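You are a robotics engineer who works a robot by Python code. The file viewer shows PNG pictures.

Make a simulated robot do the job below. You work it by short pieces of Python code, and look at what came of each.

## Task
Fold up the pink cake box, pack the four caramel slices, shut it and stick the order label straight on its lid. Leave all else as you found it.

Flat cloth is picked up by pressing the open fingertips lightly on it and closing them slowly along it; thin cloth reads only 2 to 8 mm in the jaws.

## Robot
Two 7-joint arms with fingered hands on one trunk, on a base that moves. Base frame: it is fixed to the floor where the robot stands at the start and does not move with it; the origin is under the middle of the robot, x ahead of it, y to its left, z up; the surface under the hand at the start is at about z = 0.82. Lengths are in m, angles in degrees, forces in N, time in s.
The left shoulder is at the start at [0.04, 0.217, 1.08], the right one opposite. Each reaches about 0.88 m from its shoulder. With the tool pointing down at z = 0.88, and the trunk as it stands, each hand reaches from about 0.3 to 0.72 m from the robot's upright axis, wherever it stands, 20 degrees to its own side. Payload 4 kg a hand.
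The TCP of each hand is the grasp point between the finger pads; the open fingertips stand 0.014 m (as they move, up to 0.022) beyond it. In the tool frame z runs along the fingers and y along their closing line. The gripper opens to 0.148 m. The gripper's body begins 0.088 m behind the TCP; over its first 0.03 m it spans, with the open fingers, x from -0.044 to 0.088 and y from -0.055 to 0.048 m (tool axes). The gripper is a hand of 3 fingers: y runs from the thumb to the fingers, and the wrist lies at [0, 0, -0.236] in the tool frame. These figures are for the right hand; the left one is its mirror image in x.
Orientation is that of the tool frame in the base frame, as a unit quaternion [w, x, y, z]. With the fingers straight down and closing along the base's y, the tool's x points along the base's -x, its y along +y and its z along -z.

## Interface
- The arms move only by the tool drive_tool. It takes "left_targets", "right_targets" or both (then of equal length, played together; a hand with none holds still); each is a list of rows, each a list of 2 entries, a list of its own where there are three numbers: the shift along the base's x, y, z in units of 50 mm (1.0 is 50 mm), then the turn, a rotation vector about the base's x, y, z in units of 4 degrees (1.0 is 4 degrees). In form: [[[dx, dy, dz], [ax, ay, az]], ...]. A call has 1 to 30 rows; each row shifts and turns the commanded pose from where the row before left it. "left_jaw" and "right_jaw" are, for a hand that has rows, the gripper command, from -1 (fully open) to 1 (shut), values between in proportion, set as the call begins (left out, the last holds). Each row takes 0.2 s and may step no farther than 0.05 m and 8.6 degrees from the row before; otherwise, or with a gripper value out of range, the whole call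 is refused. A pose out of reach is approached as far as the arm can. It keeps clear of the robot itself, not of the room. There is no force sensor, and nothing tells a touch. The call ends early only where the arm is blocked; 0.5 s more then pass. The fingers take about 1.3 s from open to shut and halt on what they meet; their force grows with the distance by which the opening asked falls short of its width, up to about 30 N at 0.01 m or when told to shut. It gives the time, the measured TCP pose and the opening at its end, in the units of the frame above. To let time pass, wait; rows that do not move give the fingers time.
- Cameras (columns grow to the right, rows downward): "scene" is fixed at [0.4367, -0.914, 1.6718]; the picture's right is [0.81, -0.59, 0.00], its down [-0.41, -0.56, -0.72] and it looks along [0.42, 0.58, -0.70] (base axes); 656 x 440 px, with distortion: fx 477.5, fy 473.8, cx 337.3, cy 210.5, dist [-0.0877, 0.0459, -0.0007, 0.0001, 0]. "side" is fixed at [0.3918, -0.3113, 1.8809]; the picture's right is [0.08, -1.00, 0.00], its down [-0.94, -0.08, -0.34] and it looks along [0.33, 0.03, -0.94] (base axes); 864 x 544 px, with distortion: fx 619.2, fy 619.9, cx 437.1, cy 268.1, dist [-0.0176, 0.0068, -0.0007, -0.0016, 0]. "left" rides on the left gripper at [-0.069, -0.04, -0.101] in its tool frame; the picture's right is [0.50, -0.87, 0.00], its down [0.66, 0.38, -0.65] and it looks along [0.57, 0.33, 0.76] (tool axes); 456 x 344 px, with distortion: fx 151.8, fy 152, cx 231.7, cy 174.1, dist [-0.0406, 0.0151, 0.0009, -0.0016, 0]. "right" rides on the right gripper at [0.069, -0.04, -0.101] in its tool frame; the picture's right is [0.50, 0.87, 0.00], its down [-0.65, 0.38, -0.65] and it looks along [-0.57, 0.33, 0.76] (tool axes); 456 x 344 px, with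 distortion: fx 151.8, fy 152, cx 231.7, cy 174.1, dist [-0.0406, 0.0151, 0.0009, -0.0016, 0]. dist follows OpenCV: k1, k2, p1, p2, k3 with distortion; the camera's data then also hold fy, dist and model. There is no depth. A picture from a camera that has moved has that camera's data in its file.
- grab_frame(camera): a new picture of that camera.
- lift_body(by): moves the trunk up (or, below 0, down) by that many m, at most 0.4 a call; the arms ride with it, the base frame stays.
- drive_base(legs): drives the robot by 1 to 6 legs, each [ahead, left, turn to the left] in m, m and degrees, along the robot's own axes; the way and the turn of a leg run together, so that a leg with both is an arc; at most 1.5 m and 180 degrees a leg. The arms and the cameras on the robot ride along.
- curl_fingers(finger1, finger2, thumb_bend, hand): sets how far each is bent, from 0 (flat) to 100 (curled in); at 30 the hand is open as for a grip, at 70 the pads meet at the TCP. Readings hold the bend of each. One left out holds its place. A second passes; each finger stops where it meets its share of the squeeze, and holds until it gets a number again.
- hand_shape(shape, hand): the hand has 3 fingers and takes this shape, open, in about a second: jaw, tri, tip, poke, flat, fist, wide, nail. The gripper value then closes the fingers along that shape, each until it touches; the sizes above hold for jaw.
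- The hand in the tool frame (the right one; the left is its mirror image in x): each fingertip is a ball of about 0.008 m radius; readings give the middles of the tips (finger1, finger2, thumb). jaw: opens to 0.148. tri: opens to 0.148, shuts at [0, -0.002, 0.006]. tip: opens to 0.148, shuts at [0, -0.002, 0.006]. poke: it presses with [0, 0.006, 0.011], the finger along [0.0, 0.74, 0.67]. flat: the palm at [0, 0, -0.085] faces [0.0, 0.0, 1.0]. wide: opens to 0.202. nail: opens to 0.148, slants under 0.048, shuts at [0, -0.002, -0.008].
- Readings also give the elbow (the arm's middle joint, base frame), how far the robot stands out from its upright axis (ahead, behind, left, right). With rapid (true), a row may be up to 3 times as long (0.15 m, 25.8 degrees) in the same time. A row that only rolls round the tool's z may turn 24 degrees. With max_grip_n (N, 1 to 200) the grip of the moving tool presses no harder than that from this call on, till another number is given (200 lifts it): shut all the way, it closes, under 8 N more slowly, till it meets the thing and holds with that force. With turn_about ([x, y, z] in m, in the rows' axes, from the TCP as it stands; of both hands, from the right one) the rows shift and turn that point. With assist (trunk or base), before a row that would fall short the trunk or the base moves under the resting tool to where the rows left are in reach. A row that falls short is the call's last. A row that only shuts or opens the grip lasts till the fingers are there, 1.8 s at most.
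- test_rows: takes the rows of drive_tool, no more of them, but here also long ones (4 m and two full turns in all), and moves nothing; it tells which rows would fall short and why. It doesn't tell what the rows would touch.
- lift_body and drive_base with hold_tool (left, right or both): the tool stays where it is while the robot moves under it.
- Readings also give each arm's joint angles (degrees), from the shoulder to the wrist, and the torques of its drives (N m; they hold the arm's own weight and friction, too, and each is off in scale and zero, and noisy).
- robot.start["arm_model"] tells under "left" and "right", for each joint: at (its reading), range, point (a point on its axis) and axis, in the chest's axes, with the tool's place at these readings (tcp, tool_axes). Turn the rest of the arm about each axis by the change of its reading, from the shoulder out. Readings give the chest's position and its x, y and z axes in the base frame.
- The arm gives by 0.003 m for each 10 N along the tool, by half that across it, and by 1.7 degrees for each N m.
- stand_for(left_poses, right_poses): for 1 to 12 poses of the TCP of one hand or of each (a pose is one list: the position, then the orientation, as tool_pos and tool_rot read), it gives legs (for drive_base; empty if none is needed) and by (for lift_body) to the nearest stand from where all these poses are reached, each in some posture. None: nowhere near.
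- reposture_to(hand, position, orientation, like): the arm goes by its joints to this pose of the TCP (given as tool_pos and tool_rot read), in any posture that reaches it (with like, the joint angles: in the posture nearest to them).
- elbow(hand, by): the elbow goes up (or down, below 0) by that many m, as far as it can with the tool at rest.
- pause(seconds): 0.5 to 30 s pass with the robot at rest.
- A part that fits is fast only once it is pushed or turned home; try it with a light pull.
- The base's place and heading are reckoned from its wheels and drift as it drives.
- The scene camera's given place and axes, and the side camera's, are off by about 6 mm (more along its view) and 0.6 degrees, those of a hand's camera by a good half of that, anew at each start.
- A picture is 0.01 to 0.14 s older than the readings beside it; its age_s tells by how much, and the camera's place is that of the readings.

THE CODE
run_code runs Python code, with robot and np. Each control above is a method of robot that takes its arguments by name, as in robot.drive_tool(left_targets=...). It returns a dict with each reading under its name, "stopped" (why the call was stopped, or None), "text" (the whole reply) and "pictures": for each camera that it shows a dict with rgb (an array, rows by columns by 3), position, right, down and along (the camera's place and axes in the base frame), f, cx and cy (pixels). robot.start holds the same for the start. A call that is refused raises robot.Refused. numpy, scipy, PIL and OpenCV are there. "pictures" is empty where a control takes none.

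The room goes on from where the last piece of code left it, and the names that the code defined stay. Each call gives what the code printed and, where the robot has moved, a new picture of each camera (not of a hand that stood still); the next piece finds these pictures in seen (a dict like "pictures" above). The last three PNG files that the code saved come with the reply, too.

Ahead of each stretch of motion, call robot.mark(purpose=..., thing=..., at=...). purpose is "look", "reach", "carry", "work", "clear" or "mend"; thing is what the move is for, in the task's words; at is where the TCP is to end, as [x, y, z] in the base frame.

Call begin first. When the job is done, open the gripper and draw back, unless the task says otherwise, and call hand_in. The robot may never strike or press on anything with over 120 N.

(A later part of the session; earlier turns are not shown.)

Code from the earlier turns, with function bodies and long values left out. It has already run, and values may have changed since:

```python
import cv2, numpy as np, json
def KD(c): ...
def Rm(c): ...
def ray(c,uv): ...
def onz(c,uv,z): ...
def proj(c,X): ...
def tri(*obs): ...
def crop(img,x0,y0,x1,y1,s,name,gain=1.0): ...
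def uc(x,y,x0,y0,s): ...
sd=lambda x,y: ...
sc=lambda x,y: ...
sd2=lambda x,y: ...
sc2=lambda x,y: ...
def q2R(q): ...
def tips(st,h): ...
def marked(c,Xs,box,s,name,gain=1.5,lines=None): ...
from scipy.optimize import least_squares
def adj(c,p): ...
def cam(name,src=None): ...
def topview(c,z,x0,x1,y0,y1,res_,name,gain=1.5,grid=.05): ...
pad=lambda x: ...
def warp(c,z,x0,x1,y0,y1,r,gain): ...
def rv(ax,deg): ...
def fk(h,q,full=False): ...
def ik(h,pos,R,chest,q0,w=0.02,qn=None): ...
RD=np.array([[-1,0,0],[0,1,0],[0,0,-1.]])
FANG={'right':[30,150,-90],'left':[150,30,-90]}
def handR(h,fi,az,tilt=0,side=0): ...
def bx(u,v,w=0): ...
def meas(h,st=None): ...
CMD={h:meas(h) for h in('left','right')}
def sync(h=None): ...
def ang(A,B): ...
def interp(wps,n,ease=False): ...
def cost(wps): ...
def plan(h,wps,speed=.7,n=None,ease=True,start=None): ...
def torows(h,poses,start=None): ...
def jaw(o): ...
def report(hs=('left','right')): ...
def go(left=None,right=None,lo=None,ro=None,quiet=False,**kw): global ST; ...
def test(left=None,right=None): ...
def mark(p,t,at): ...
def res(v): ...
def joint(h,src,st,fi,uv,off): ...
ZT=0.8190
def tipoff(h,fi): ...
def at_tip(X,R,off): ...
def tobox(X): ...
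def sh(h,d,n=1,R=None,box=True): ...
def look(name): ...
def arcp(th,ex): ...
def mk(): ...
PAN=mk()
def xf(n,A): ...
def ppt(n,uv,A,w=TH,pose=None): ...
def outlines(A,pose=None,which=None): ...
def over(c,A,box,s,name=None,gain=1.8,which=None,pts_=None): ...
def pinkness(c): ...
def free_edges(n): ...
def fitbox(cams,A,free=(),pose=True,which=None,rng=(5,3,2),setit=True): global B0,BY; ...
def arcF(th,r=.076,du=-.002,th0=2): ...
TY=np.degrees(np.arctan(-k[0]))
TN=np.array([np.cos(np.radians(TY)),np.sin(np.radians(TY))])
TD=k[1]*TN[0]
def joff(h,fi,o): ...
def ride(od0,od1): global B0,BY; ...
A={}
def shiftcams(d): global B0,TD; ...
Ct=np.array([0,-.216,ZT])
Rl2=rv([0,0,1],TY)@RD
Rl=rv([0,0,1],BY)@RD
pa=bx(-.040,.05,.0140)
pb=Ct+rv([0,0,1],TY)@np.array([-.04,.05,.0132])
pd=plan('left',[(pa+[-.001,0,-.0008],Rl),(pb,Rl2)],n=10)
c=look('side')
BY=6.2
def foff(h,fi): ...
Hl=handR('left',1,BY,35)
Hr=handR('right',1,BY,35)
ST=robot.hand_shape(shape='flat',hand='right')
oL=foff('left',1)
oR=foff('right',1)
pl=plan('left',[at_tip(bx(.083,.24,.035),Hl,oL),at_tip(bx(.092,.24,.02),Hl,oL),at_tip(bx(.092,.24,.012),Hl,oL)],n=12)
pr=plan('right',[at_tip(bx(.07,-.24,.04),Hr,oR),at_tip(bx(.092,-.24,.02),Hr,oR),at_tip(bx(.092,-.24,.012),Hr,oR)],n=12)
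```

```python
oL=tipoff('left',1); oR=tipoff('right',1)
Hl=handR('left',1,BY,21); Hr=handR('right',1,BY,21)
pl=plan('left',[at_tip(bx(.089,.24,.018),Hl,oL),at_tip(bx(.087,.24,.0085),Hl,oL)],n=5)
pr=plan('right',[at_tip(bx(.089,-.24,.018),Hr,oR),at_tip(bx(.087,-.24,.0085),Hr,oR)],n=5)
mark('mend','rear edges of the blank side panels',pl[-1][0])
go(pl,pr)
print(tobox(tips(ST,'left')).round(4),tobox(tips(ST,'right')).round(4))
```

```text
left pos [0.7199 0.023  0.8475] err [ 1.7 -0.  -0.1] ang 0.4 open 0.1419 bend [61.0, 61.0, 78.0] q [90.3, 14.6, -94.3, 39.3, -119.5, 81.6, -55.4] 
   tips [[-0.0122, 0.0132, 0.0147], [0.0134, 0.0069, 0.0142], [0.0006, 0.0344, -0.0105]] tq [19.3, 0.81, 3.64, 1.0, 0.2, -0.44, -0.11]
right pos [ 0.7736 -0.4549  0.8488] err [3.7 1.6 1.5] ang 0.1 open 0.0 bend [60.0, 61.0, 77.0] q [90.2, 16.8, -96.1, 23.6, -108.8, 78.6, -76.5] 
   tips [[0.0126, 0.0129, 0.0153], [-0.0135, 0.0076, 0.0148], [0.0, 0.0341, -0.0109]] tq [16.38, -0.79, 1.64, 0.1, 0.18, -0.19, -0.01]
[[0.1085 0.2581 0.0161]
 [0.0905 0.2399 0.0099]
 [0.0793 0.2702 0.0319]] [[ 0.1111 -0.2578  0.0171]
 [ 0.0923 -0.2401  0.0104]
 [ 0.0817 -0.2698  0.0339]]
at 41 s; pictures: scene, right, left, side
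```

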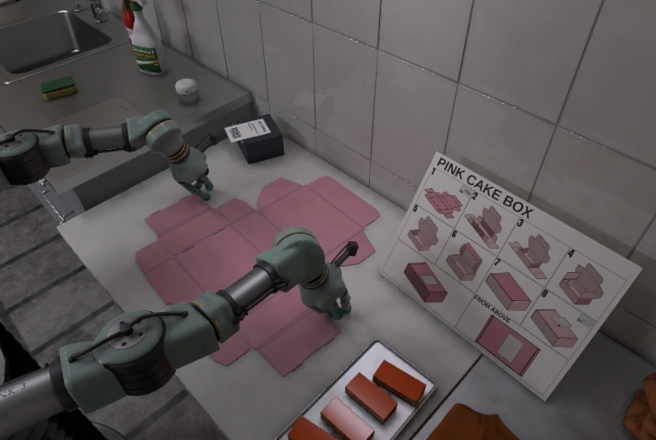

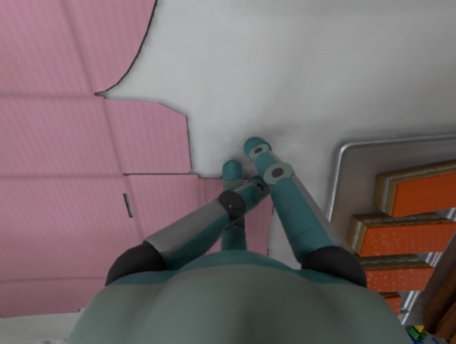

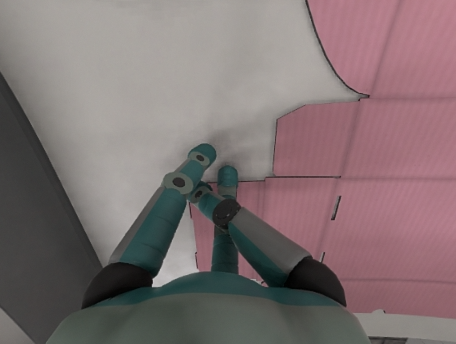

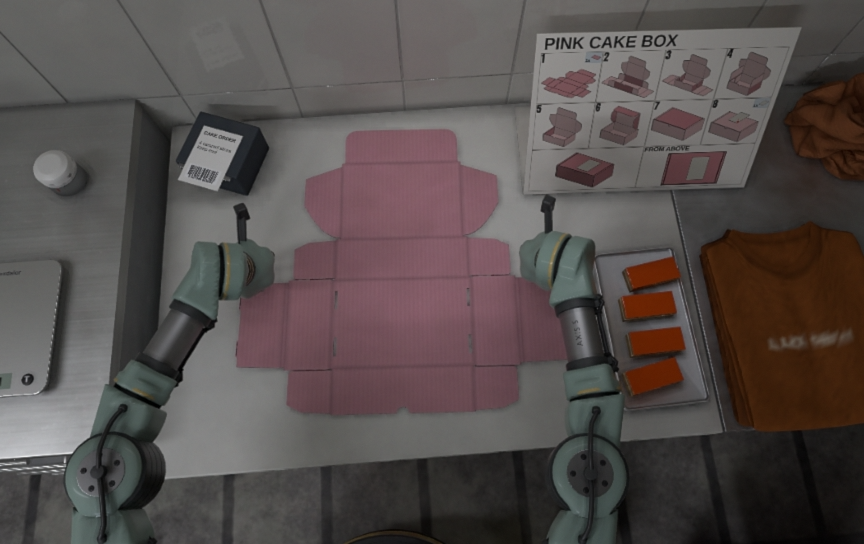

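```python
Ct=np.array([0,-.227,ZT]); Ct[0]=(TD+.156-.033-TN[1]*Ct[1])/TN[0]; RT=rv([0,0,1],TY)
pl=plan('left',[at_tip(Ct+RT@np.array([.078,.24,.0085]),handR('left',1,TY,21),oL)],n=10)
pr=plan('right',[at_tip(Ct+RT@np.array([.076,-.24,.0085]),handR('right',1,TY,21),oR)],n=10)
mark('carry','cake box blank to the table edge',pl[-1][0])
go(pl,pr)
B0=Ct.copy();BY=TY
over(look('side'),A,(220,95,590,490),3,'a.png')
```

```text
left pos [0.588  0.0244 0.8488] err [ 1.  -0.6  1.2] ang 0.2 open 0.1419 bend [61.0, 62.0, 78.0] q [93.8, 36.4, -98.3, 91.9, -131.7, 87.5, -22.3] 
   tips [[-0.0122, 0.0132, 0.0147], [0.0134, 0.0069, 0.0142], [0.0006, 0.0344, -0.0105]] tq [15.35, 1.04, 5.39, 1.28, 0.55, 0.04, -0.1]
right pos [ 0.6613 -0.4516  0.849 ] err [-0.8 -0.1  1.7] ang 0.2 open 0.0 bend [60.0, 61.0, 77.0] q [94.6, 40.9, -100.2, 80.6, -120.4, 78.3, -43.9] 
   tips [[0.0126, 0.0129, 0.0153], [-0.0151, 0.0073, 0.0146], [0.0, 0.0341, -0.0109]] tq [12.85, -0.46, 3.07, 0.73, 0.39, 0.24, 0.01]
at 44 s; pictures: scene, right, left, side, a.png
```

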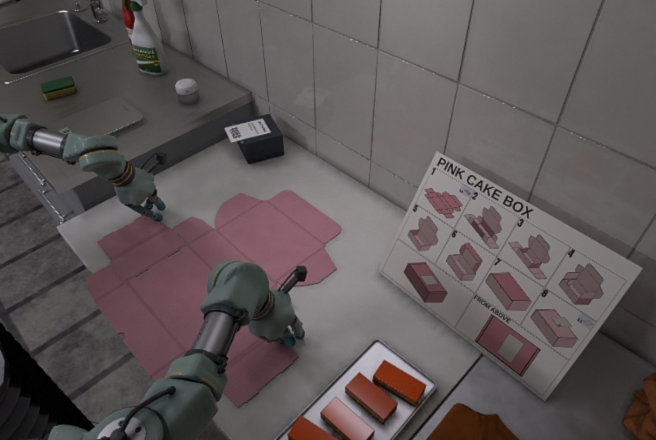

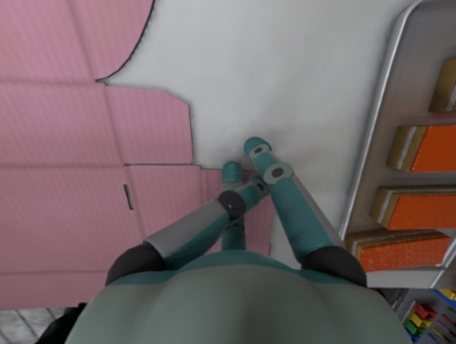

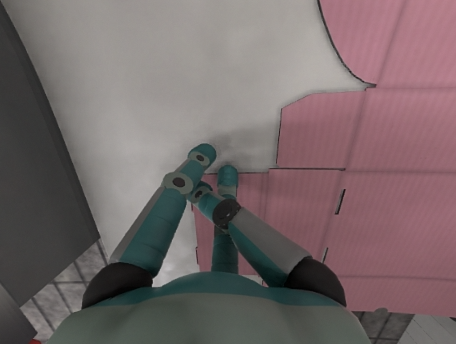

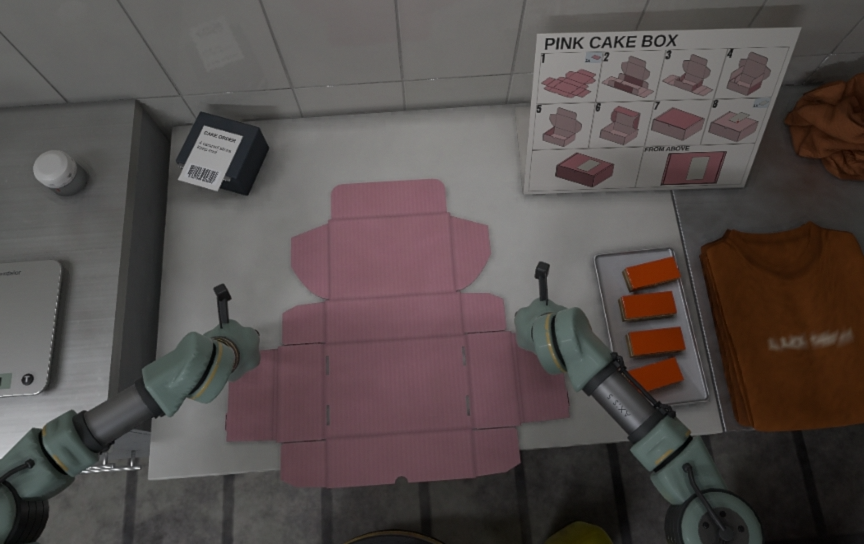

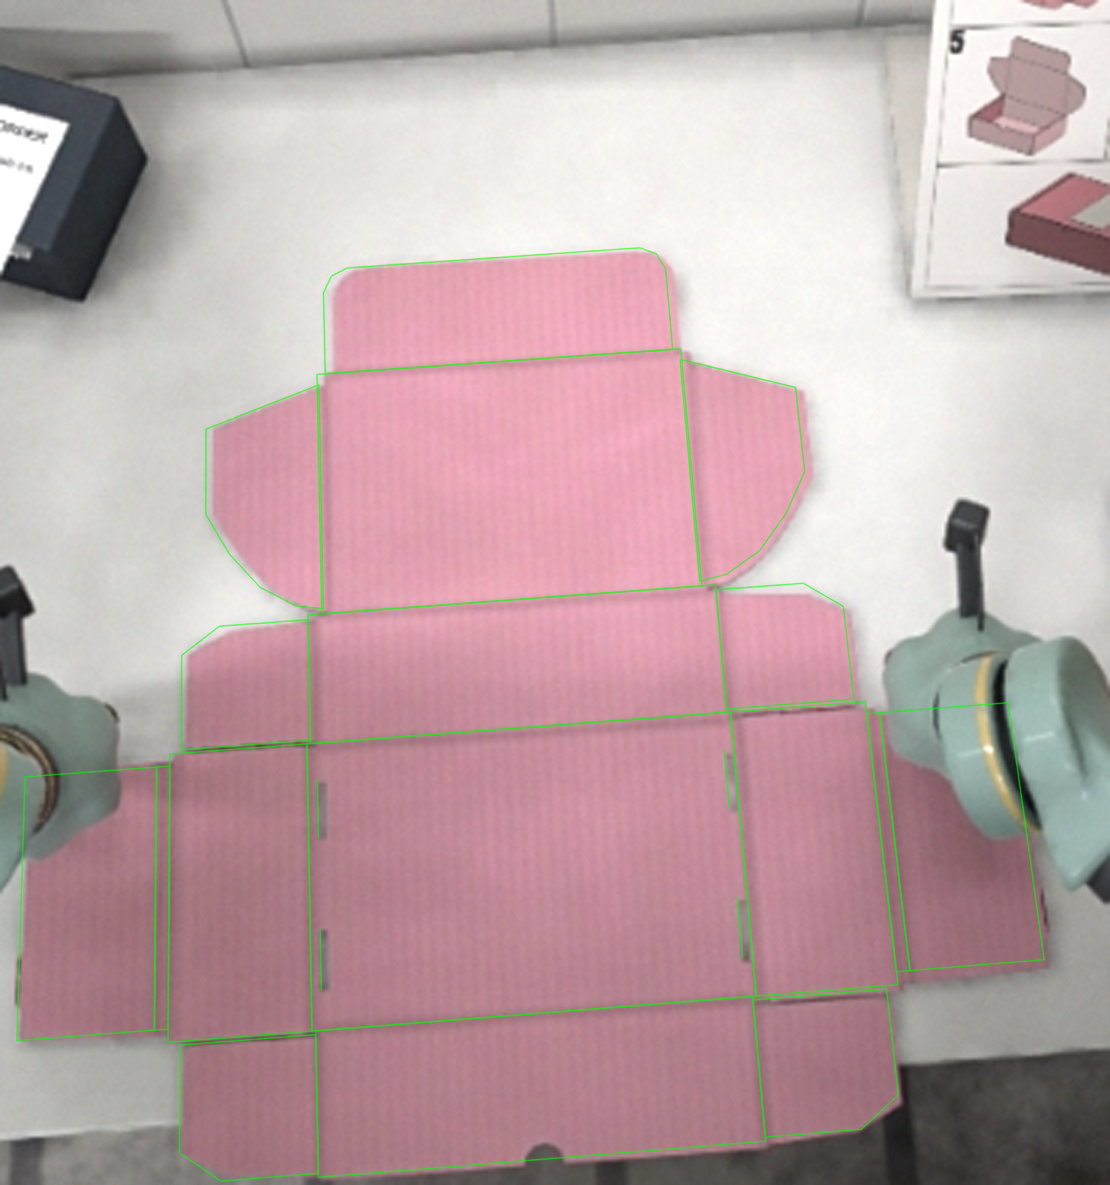

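```python
TH=.0018
for s,n in((1,'L'),(-1,'R')):
    PAN['earF'+n]=PAN['earF'+n][:2]+([(-81.5,120*s),(-81.5,193*s),(-138,193*s),(-153,172*s),(-154,120*s)],)
    PAN['earB'+n]=PAN['earB'+n][:2]+([(81.5,120*s),(81.5,193*s),(137,193*s),(151,172*s),(153,120*s)],)
    PAN['strip'+n]=PAN['strip'+n][:2]+([(-75,200.5*s),(-75,208*s),(75,208*s),(75,200.5*s)],)
    PAN['in'+n]=PAN['in'+n][:2]+([(-75,208*s),(-73.5,283*s),(73.5,283*s),(75,208*s)],)
FE={n:free_edges(n) for n in PAN}
fitbox([cam('side'),cam('scene')],A,(),rng=(6,3,2))
for h in('left','right'): fitbox([cam(h)],{},(),setit=False,rng=(6,3))
print('table edge u',TD-TN@B0[:2])
def two(a,b,l1,l2):
    d=b-a; L=np.linalg.norm(d); L2=min(L,l1+l2-1e-6); x=(l1*l1-l2*l2+L2*L2)/(2*L2); y=np.sqrt(max(l1*l1-x*x,0)); e=d/L
    return a+e*x+np.array([e[1],-e[0]])*y
def fing(r,z):
    b=np.array([.040,-.095]); t=np.array([r,z]); p=np.array([.0645,-.045])
    if np.linalg.norm(t-p)>.0535: p=two(b,t,.0557,.0535)
    return b,p,two(p,t,.033,.022),t
def hspheres(h,pose,o,nail=False):
    os=o if np.ndim(o) else [o]*3; out=[];lab=[]
    for fi in range(3):
        a=np.radians(FANG[h][fi]); e=np.array([np.cos(a),np.sin(a)]); J=fing(.008+os[fi]/2,-.008 if nail else .006)
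        for k,(n,rad) in enumerate(((7,.0105),(4,.009),(3,.0083))):
            for t in np.arange(1,n+1)/n: q=J[k]+(J[k+1]-J[k])*t; out.append([*(e*q[0]),q[1],rad]); lab.append('f%d%s'%(fi,'pmd'[k]))
        out.append([*(e*.03),-.108,.021]);lab.append('palm')
    sx=1 if h=='right' else -1
    for z,r in((-.118,.036),(-.15,.034),(-.18,.04),(-.215,.058),(-.245,.06)): out.append([0,0,z,r]);lab.append('palm' if z>-.16 else 'wrist')
    out+=[[.076*sx,-.044,-.108,.018],[.055*sx,-.032,-.115,.012]];lab+=['cam','cam']
    out=np.array(out); return pose[0]+out[:,:3]@pose[1].T,out[:,3],lab
def dpanel(X,n,A):
    R,t=xf(n,A); Y=(tobox(X)-t)@R; poly=np.array(PAN[n][2])/1000.; q=Y[:,:2]
    a=poly;b=np.roll(poly,-1,0); d=b-a; tt=np.clip(((q[:,None]-a)*d).sum(2)/(d*d).sum(1),0,1)
    de=np.linalg.norm(q[:,None]-a-tt[...,None]*d,axis=2).min(1); cr=d[:,0]*(q[:,None]-a)[...,1]-d[:,1]*(q[:,None]-a)[...,0]
    de[(cr>=0).all(1)|(cr<=0).all(1)]=0
    return np.hypot(de,Y[:,2]-TH/2)-TH/2
def dtable(X):
    f=TD-X[:,:2]@TN; z=X[:,2]-ZT
    return np.where((f>0)&(z>0),np.hypot(f,z),np.maximum(f,z))
def clear(h,pose,o,A,other=None,thr=.008,nail=False,skip=()):
    X,r,lab=hspheres(h,pose,o,nail); out=[]
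    D={n:dpanel(X,n,A)-r for n in PAN if n not in skip}; D['table']=dtable(X)-r
    if other is not None:
        X2,r2,l2=hspheres('left' if h=='right' else 'right',*other); D['hand']=(np.linalg.norm(X[:,None]-X2,axis=2)-r2).min(1)-r-.01
    for n,d in D.items():
        best={}
        for l,x in zip(lab,d):
            if x<thr and x<best.get(l,9): best[l]=x
        if best: out.append(n+':'+','.join('%s %.0f'%(l,x*1000) for l,x in best.items()))
    return ' | '.join(out)
oR=joff('right',1,.08)
def frontpose(th,v=-.07):
    rho=np.interp(th,[0,15,30,45],[.079,.074,.069,.064]); n=np.interp(th,[0,15,30],[.012,.0105,.0092]); tau=np.interp(th,[35,100],[20,6]); t=np.radians(th)
    return at_tip(bx(-.080-rho*np.cos(t)-n*np.sin(t),v,.001+rho*np.sin(t)-n*np.cos(t)),handR('right',1,BY,tau),oR)
Rl=rv([0,0,1],BY)@rv([1,0,0],-15)@RD; oL=(joff('left',0,.08)+joff('left',1,.08))/2
holdL=at_tip(bx(.030,.095,.0095),Rl,oL)
for th in range(0,126,15): print(th,clear('right',frontpose(th),.08,{'front':th},(holdL,.08)),'||',clear('left',holdL,.08,{'front':th},skip=('base','table')))
```

```text
fit 764 rms 0.64 [ 0.536  -0.2291  8.6687] ()
fit 98 rms 1.23 [ 0.5344 -0.2289  7.4678] ()
fit 89 rms 1.20 [ 0.5352 -0.2347  9.4629] ()
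table edge u -0.12082919167581635
0 base:f0d 8,f2d 8 | front:f0d 4,f1d 3,f2d 4 | earFR:f0d 6 | table:f0d 5,f2d 5 || back:f0d 3 | table:f0d 1,f1d 1
15 front:f1d 0 || back:f0d 3 | table:f0d 1,f1d 1
30 front:f1m 7,f1d -1 || back:f0d 3 | table:f0d 1,f1d 1
45 front:f1m 6,f1d -0 || back:f0d 3 | table:f0d 1,f1d 1
60 front:f1d -0 || back:f0d 3 | table:f0d 1,f1d 1
75 front:f1d -0 || back:f0d 3 | table:f0d 1,f1d 1
90 front:f1d -0 || back:f0d 3 | table:f0d 1,f1d 1
105 front:f1d 0 || back:f0d 3 | table:f0d 1,f1d 1
120 front:f1d 0 || front:f1p 8 | back:f0d 3 | table:f0d 1,f1d 1
at 44 s; pictures: none, as the robot has not moved
```

```python
mark('clear','cake box blank',CMD['left'][0]+[0,0,.04])
go(sh('left',[.004,-.008,.04],2),sh('right',[.002,.008,.04],2),quiet=True)
mark('reach','base and front wall of the cake box',frontpose(0)[0])
ST=robot.hand_shape(shape='jaw',hand='left'); ST=robot.hand_shape(shape='jaw',hand='right')
up=lambda p,d:(p[0]+rv([0,0,1],BY)@np.array(d,float),p[1])
f0=frontpose(0)
pl=plan('left',[up(holdL,[0,.01,.035]),up(holdL,[0,0,.012]),holdL],n=13)
pr=plan('right',[up(f0,[-.005,-.01,.05]),up(f0,[-.019,0,.03]),up(f0,[-.019,0,.004]),up(f0,[-.012,0,0]),f0],n=13)
print(cost([CMD['left']]+pl)/13,cost([CMD['right']]+pr)/13)
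go(pl,pr,lo=.08,ro=.08)
print(tobox(tips(ST,'left')).round(4),tobox(tips(ST,'right')).round(4))
```

```text
0.386926386927512 0.504967149738169
left pos [ 0.5557 -0.1527  0.8443] err [ 1.1 -0.6  3.8] ang 0.4 open 0.08 bend [49.0, 49.0, 48.0] q [90.9, 19.6, -92.7, 77.3, -107.8, 89.1, -55.3] 
   tips [[-0.0409, 0.023, 0.0057], [0.0409, 0.0237, 0.0056], [-0.0003, -0.0485, 0.0071]] tq [15.51, 0.07, 4.14, 1.48, 0.44, -0.14, -0.12]
right pos [ 0.4319 -0.316   0.83  ] err [-0.1 -0.2 -0.1] ang 0.3 open 0.0801 bend [48.0, 48.0, 48.0] q [96.5, 34.6, -104.0, 131.7, -142.6, 96.5, 7.0] 
   tips [[0.0427, 0.0238, 0.0063], [-0.0421, 0.0241, 0.0064], [0.0, -0.0483, 0.0062]] tq [11.87, -0.95, 3.84, 0.63, -0.04, -0.17, -0.02]
[[ 0.0717  0.0936  0.0139]
 [-0.0101  0.0938  0.0139]
 [ 0.0315  0.0239  0.0308]] [[-0.0902 -0.112   0.0138]
 [-0.1595 -0.0703 -0.0116]
 [-0.0914 -0.0283  0.0133]]
at 50 s; pictures: scene, right, left, side
```

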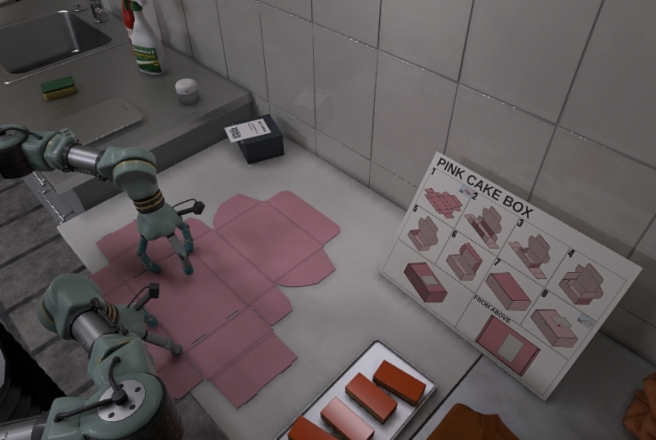

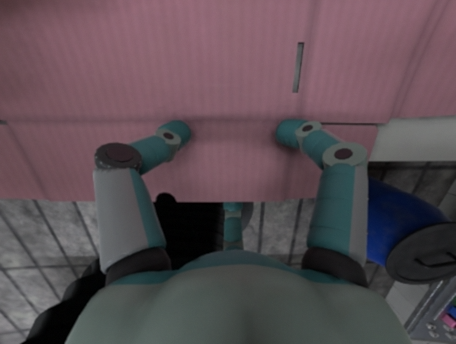

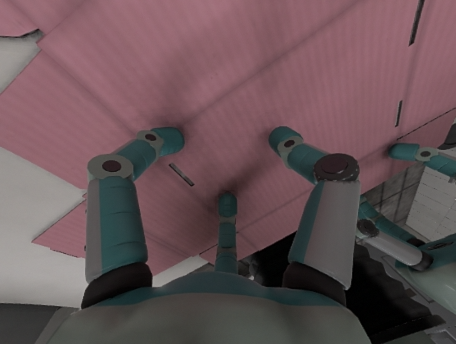

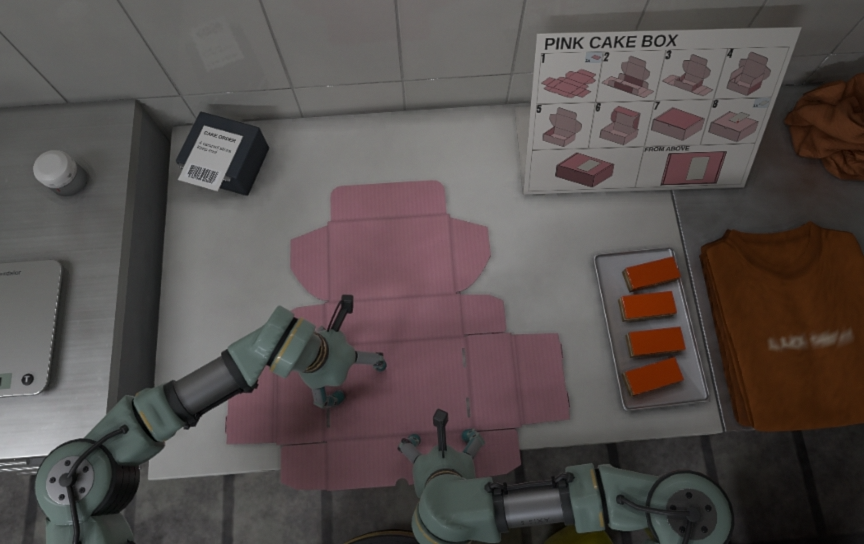

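```python
fitbox([cam('side'),cam('scene')],A,(),rng=(6,3,2))
ps=[frontpose(t) for t in (5,12,21,31,41,50)]
mark('work','front wall of the cake box',ps[-1][0])
go(None,ps)
A['front']=50
over(look('side'),A,(220,270,590,500),4,'a.png');over(look('left'),A,(0,0,456,290),3.3,'b.png')
```

```text
fit 712 rms 0.56 [ 0.5332 -0.2299  8.8793] ()
right pos [ 0.4598 -0.3137  0.8804] err [-1.3 -1.6 -2.3] ang 0.6 open 0.0818 bend [48.0, 46.0, 48.0] q [102.0, 34.6, -99.4, 123.0, -129.4, 96.8, -4.4] 
   tips [[0.0427, 0.0238, 0.0063], [-0.044, 0.0287, 0.0062], [0.0, -0.0483, 0.0062]] tq [14.15, -1.11, 5.57, -1.25, -1.0, -0.98, 0.21]
at 53 s; pictures: scene, right, left, side, a.png, b.png
```

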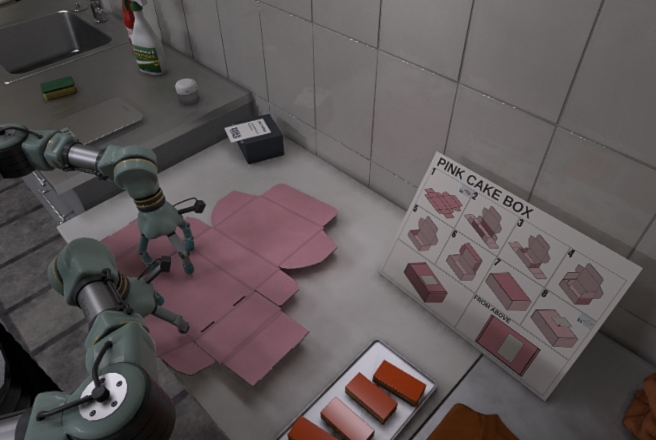

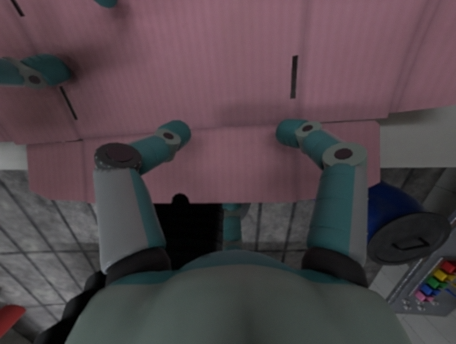

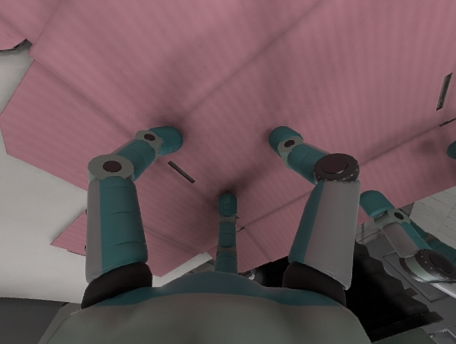

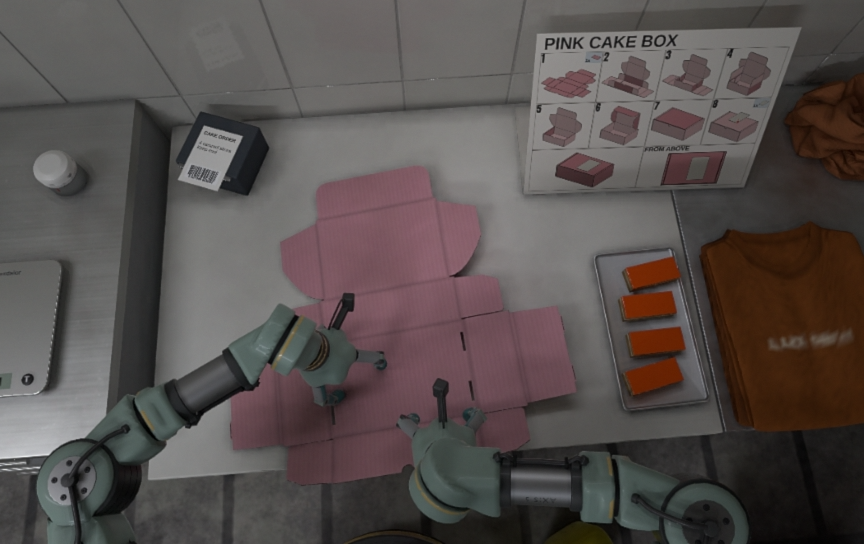

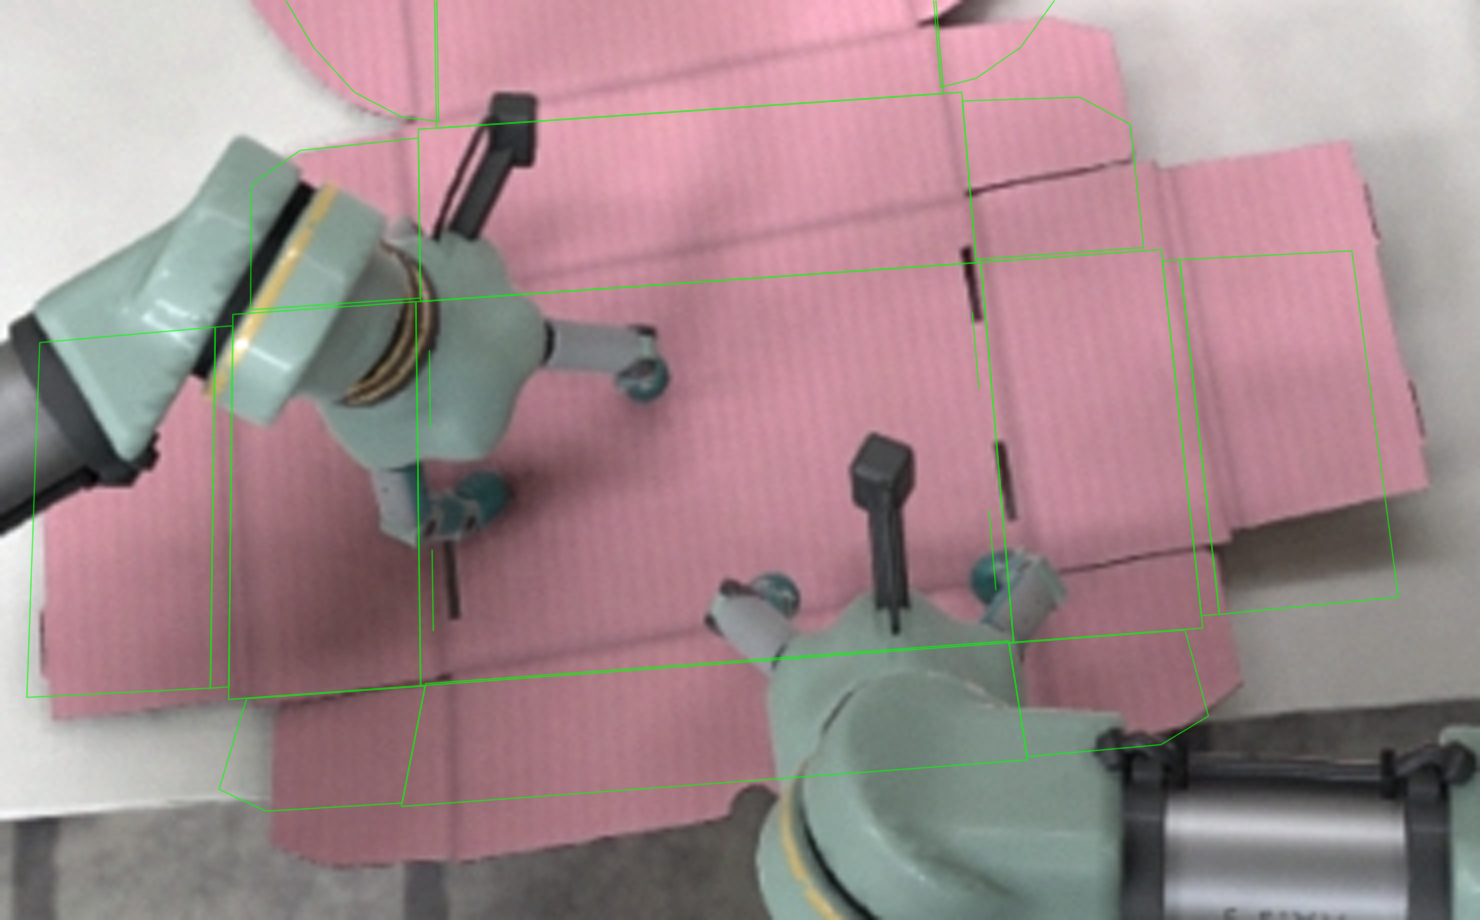

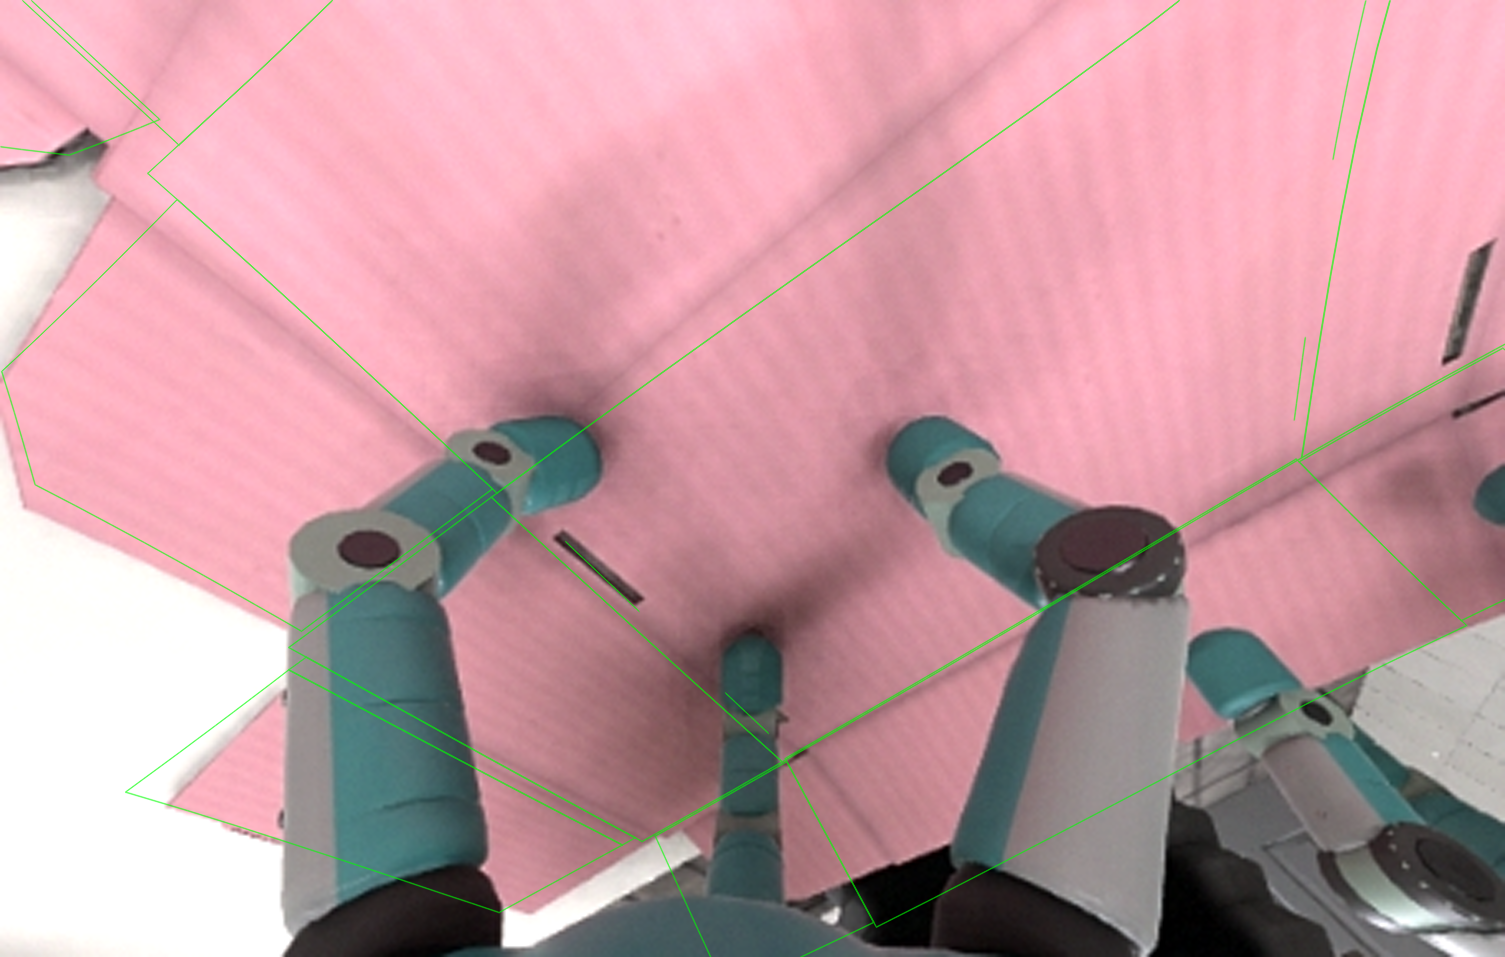

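```python
TILT=np.zeros(3)  # roll, pitch (deg), lift (m)
def ppt(n,uv,A,w=TH,pose=None):
    b,y=pose or (B0,BY); R,t=xf(n,A); uv=np.atleast_2d(uv)/1000.
    X=np.c_[uv,np.full(len(uv),w)]@R.T+t
    X=X@(rv([1,0,0],A.get('roll',0))@rv([0,1,0],A.get('pitch',0))).T+[0,0,A.get('lift',0)/1000]
    X=b+X@rv([0,0,1],y).T; return X if len(X)>1 else X[0]
def fitpts(obs,A,free,pose=True,setit=True):
    """obs: (cam, panel, uv mm, pixel)"""
    global B0,BY
    x0=np.r_[B0[:2],BY,[A.get(k,0) for k in free]]
    def unp(x): a=dict(A); a.update(dict(zip(free,x[3:]))); return a,(np.r_[x[:2],B0[2]],x[2])
    def f(x):
        a,ps=unp(x); o=[]
        for c,n,uv,p in obs: o+=list(proj(c,ppt(n,uv,a,TH/2,ps))[0]-p)
        return np.r_[o,(x[:3]-x0[:3])/([.05,.05,10] if pose else [1e-5,1e-5,1e-3]),(x[3:]-x0[3:])/60]
    s=least_squares(f,x0,x_scale=np.r_[.001,.001,.3,np.ones(len(free))],loss='soft_l1'); a,ps=unp(s.x)
    print('pts',s.x[:3].round(4),{k:round(a[k],1) for k in free},'res',np.hypot(*s.fun[:2*len(obs)].reshape(-1,2).T).round(1))
    if setit: B0,BY=ps; A.update(a)
cs=cam('side');cc=cam('scene');cr=cam('right');cl=cam('left')
u4=lambda x,y:uc(x,y,220,270,4)
obs=[(cs,'inR',(-73.5,-283),u4(1428,488)),(cs,'inR',(73.5,-283),u4(1350,142)),(cs,'inL',(-73.5,283),u4(52,718)),(cs,'base',(42,-116.5),u4(972,285)),(cs,'base',(-42,-116.5),u4(1005,480)),(cs,'base',(-80,122),u4(447,678)),(cs,'front',(-156,120),u4(452,862)),(cs,'earFR',(-138,-193),u4(1241,683)),(cs,'lid',(310,112),(318,221)),(cs,'lid',(310,-112),(435,198)),
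(cc,'inR',(-73.5,-283),(252,385)),(cc,'inR',(73.5,-283),(308,332)),(cc,'flapR',(279,-180),(337,246)),(cr,'front',(-146,0),(180,194)),(cr,'base',(-42,-116.5),(294,77)),(cr,'base',(-42,116.5),(68,103))]
A=dict(front=25,roll=-8,lift=15,pitch=0,sideL=8)
fitpts(obs,A,('front','roll','pitch','lift','sideL','back'))
fitbox([cs,cc,cr],A,('front','roll','pitch','lift','sideL','back','sideR'))
over(cs,A,(220,150,590,500),3.5,'a.png')
```

```text
pts [ 0.5469 -0.2317 13.6598] {'front': np.float64(14.9), 'roll': np.float64(-6.6), 'pitch': np.float64(3.3), 'lift': np.float64(17.4), 'sideL': np.float64(4.7), 'back': np.float64(3.7)} res [0.1 0.5 0.  0.2 0.5 1.4 0.9 1.  2.  0.6 0.8 1.2 1.7 0.9 0.8 1.2]
fit 630 rms 0.65 [ 0.5464 -0.2321 13.7556 23.2306 -6.1228 -0.3162 19.9813  5.2531 -0.5305
 -0.9017] ('front', 'roll', 'pitch', 'lift', 'sideL', 'back', 'sideR')
at 53 s; pictures: a.png
```

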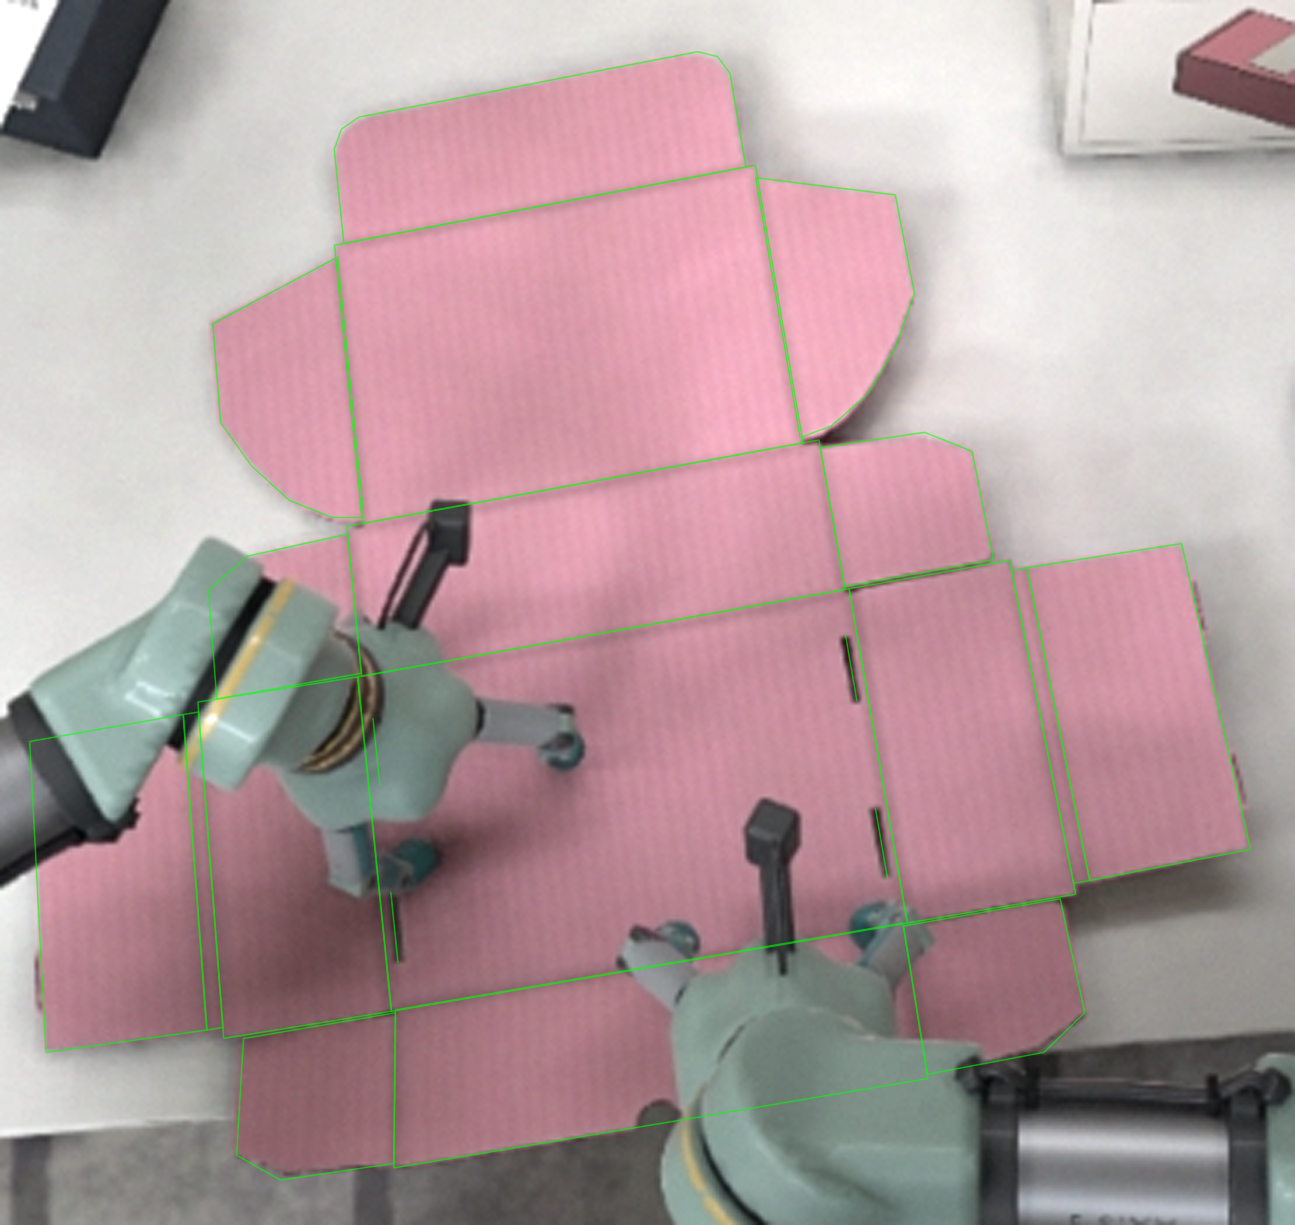

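```python
Bsave=(B0.copy(),BY); B0=np.array([.5332,-.2299,ZT]);BY=8.88
ps=[frontpose(t) for t in (38,24,10,0)]
mark('mend','front wall of the cake box',ps[-1][0])
go(None,ps)
B0=np.array([.540,-.231,ZT]);BY=12.5;A={'front':3}
cs,cc,cr=look('side'),look('scene'),look('right')
fitbox([cs,cc],A,('front',),rng=(12,8,5,3,2)); fitbox([cs,cc,cr],A,('front',))
over(cs,A,(220,150,590,500),3,'a.png'); print(tobox(tips(ST,'right')).round(4),'table edge u',TD-TN@B0[:2])
```

```text
right pos [ 0.4296 -0.3169  0.832 ] err [0.2 0.1 1.9] ang 0.1 open 0.0795 bend [48.0, 49.0, 48.0] q [96.5, 34.9, -103.7, 132.2, -142.5, 96.7, 6.9] 
   tips [[0.0427, 0.0238, 0.0063], [-0.0415, 0.0231, 0.006], [0.0, -0.0483, 0.0062]] tq [11.69, -1.0, 3.09, 0.49, 0.05, -0.04, 0.04]
fit 736 rms 0.60 [ 0.5429 -0.2314 12.4345  3.4774] ('front',)
fit 798 rms 0.70 [ 0.5429 -0.2312 12.3866  3.8515] ('front',)
[[-0.1059 -0.1028  0.0157]
 [-0.1716 -0.0561 -0.0088]
 [-0.1018 -0.0191  0.0153]] table edge u -0.12728675002537443
at 54 s; pictures: scene, right, left, side, a.png
```

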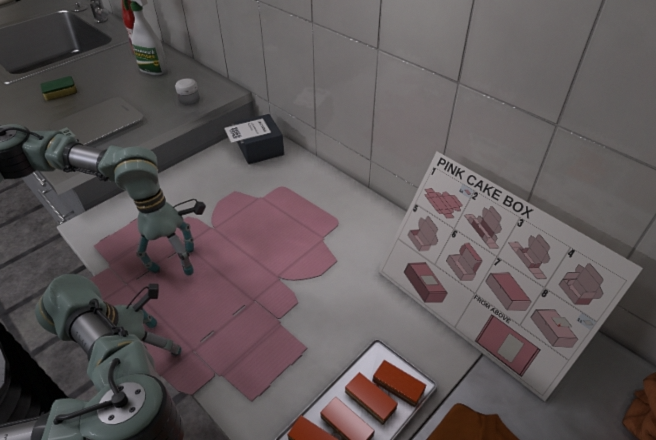

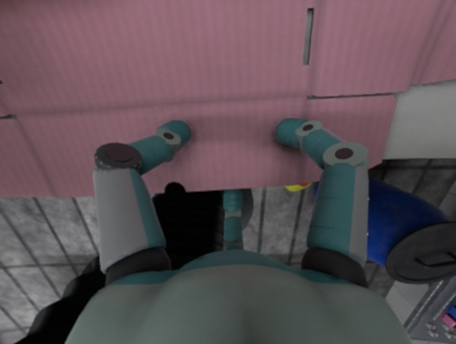

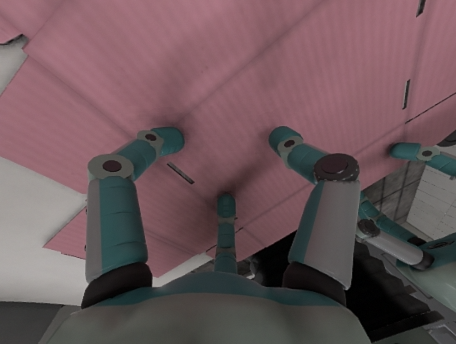

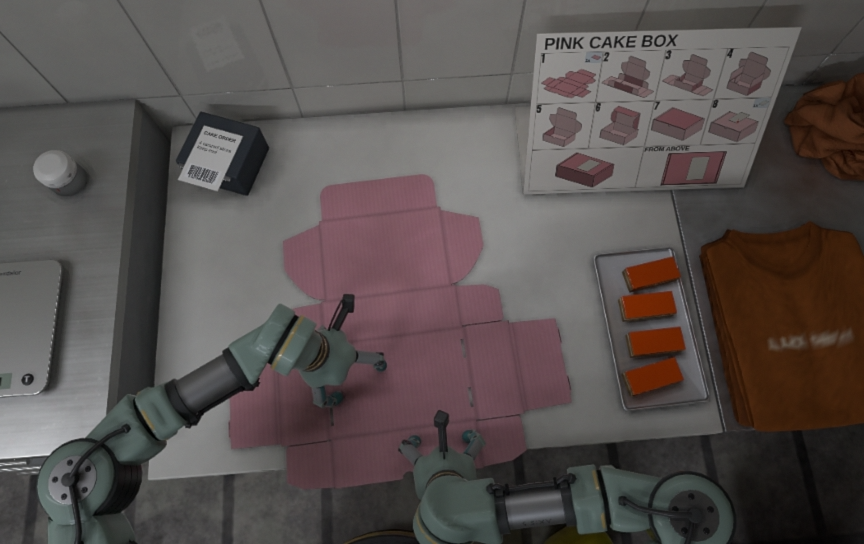

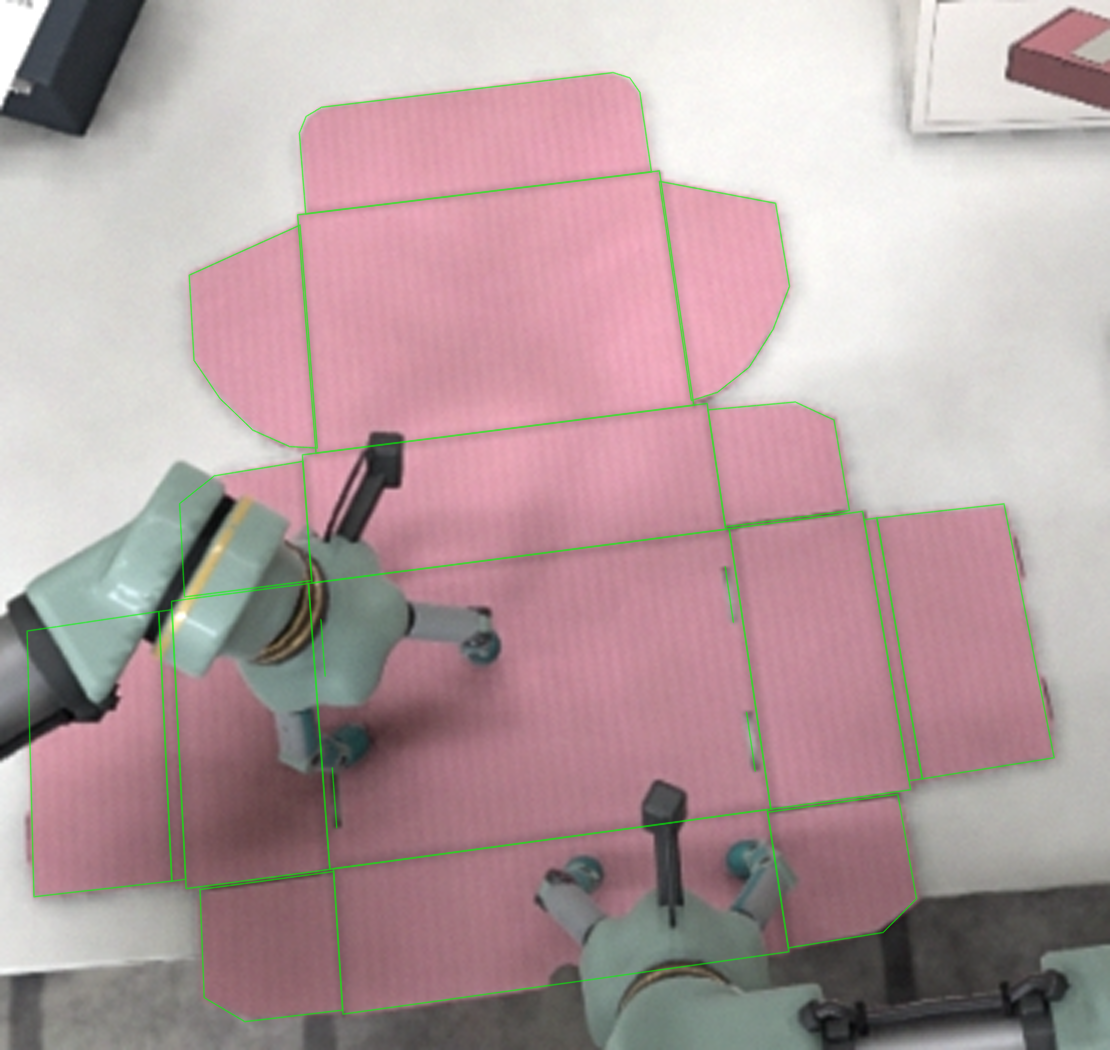

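```python
def frontpose(th,v=-.04,o=.08):
    rho=np.interp(th,[0,15,30,45],[.079,.075,.070,.065]); n=np.interp(th,[0,15,30],[.012,.0105,.0092]); tau=np.interp(th,[45,110],[20,14]); t=np.radians(th)
    sd_=np.interp(th,[40,100],[0,16])
    return at_tip(bx(-.080-rho*np.cos(t)-n*np.sin(t),v,.001+rho*np.sin(t)-n*np.cos(t)),handR('right',1,BY,tau,sd_),joff('right',1,o))
print(tobox(frontpose(100)[0]+frontpose(100)[1]@[0,0,-.236]))
holdL=(bx(.04,.068,.0095),rv([0,0,1],BY)@RD)
for th in range(0,136,15): print(th,clear('right',frontpose(th),.08,{'front':th},(holdL,.148),thr=.012),'||',clear('left',holdL,.148,{'front':th},skip=('base','back','sideL','earBL')))
pl=plan('left',[up(CMD['left'],[0,0,.016]),up(holdL,[0,0,.018]),holdL],n=8)
pr=plan('right',[up(frontpose(0),[-.008,0,0]),frontpose(0)],n=8)
test(pl,pr+[frontpose(t) for t in range(10,131,10)])
```

```text
[-0.09371235 -0.10786164  0.30327172]
0 base:f0d 8,f2d 8 | front:f0d 4,f1m 11,f1d 3,f2d 4 | table:f0d 5,f2d 5 || table:f0d -5,f1d -5,f2d -5
15 front:f1m 10,f1d 1 || table:f0d -5,f1d -5,f2d -5
30 front:f1m 7,f1d -1 || table:f0d -5,f1d -5,f2d -5
45 front:f1m 7,f1d -0 || table:f0d -5,f1d -5,f2d -5
60 front:f1m 10,f1d -0 || table:f0d -5,f1d -5,f2d -5
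75 front:f1d -0 || table:f0d -5,f1d -5,f2d -5
90 front:f1d 0 || table:f0d -5,f1d -5,f2d -5
105 front:f1d 0 || table:f0d -5,f1d -5,f2d -5
120 front:f1d 0 | hand:f2m 5,f2d 7 || table:f0d -5,f1d -5,f2d -5
135 front:f1d 0 | hand:f2p 8,f2m -3,f2d -5 || front:f1p 2,f1m 2 | table:f0d -5,f1d -5,f2d -5
every row is in reach
left fingertips at the last pose, as now bent (base frame): [[0.603, -0.125, 0.822], [0.521, -0.141, 0.823], [0.579, -0.205, 0.823]]
right fingertips at the last pose, as now bent (base frame): [[0.585, -0.309, 0.881], [0.508, -0.279, 0.876], [0.568, -0.231, 0.904]]
at 54 s; pictures: scene, side
```

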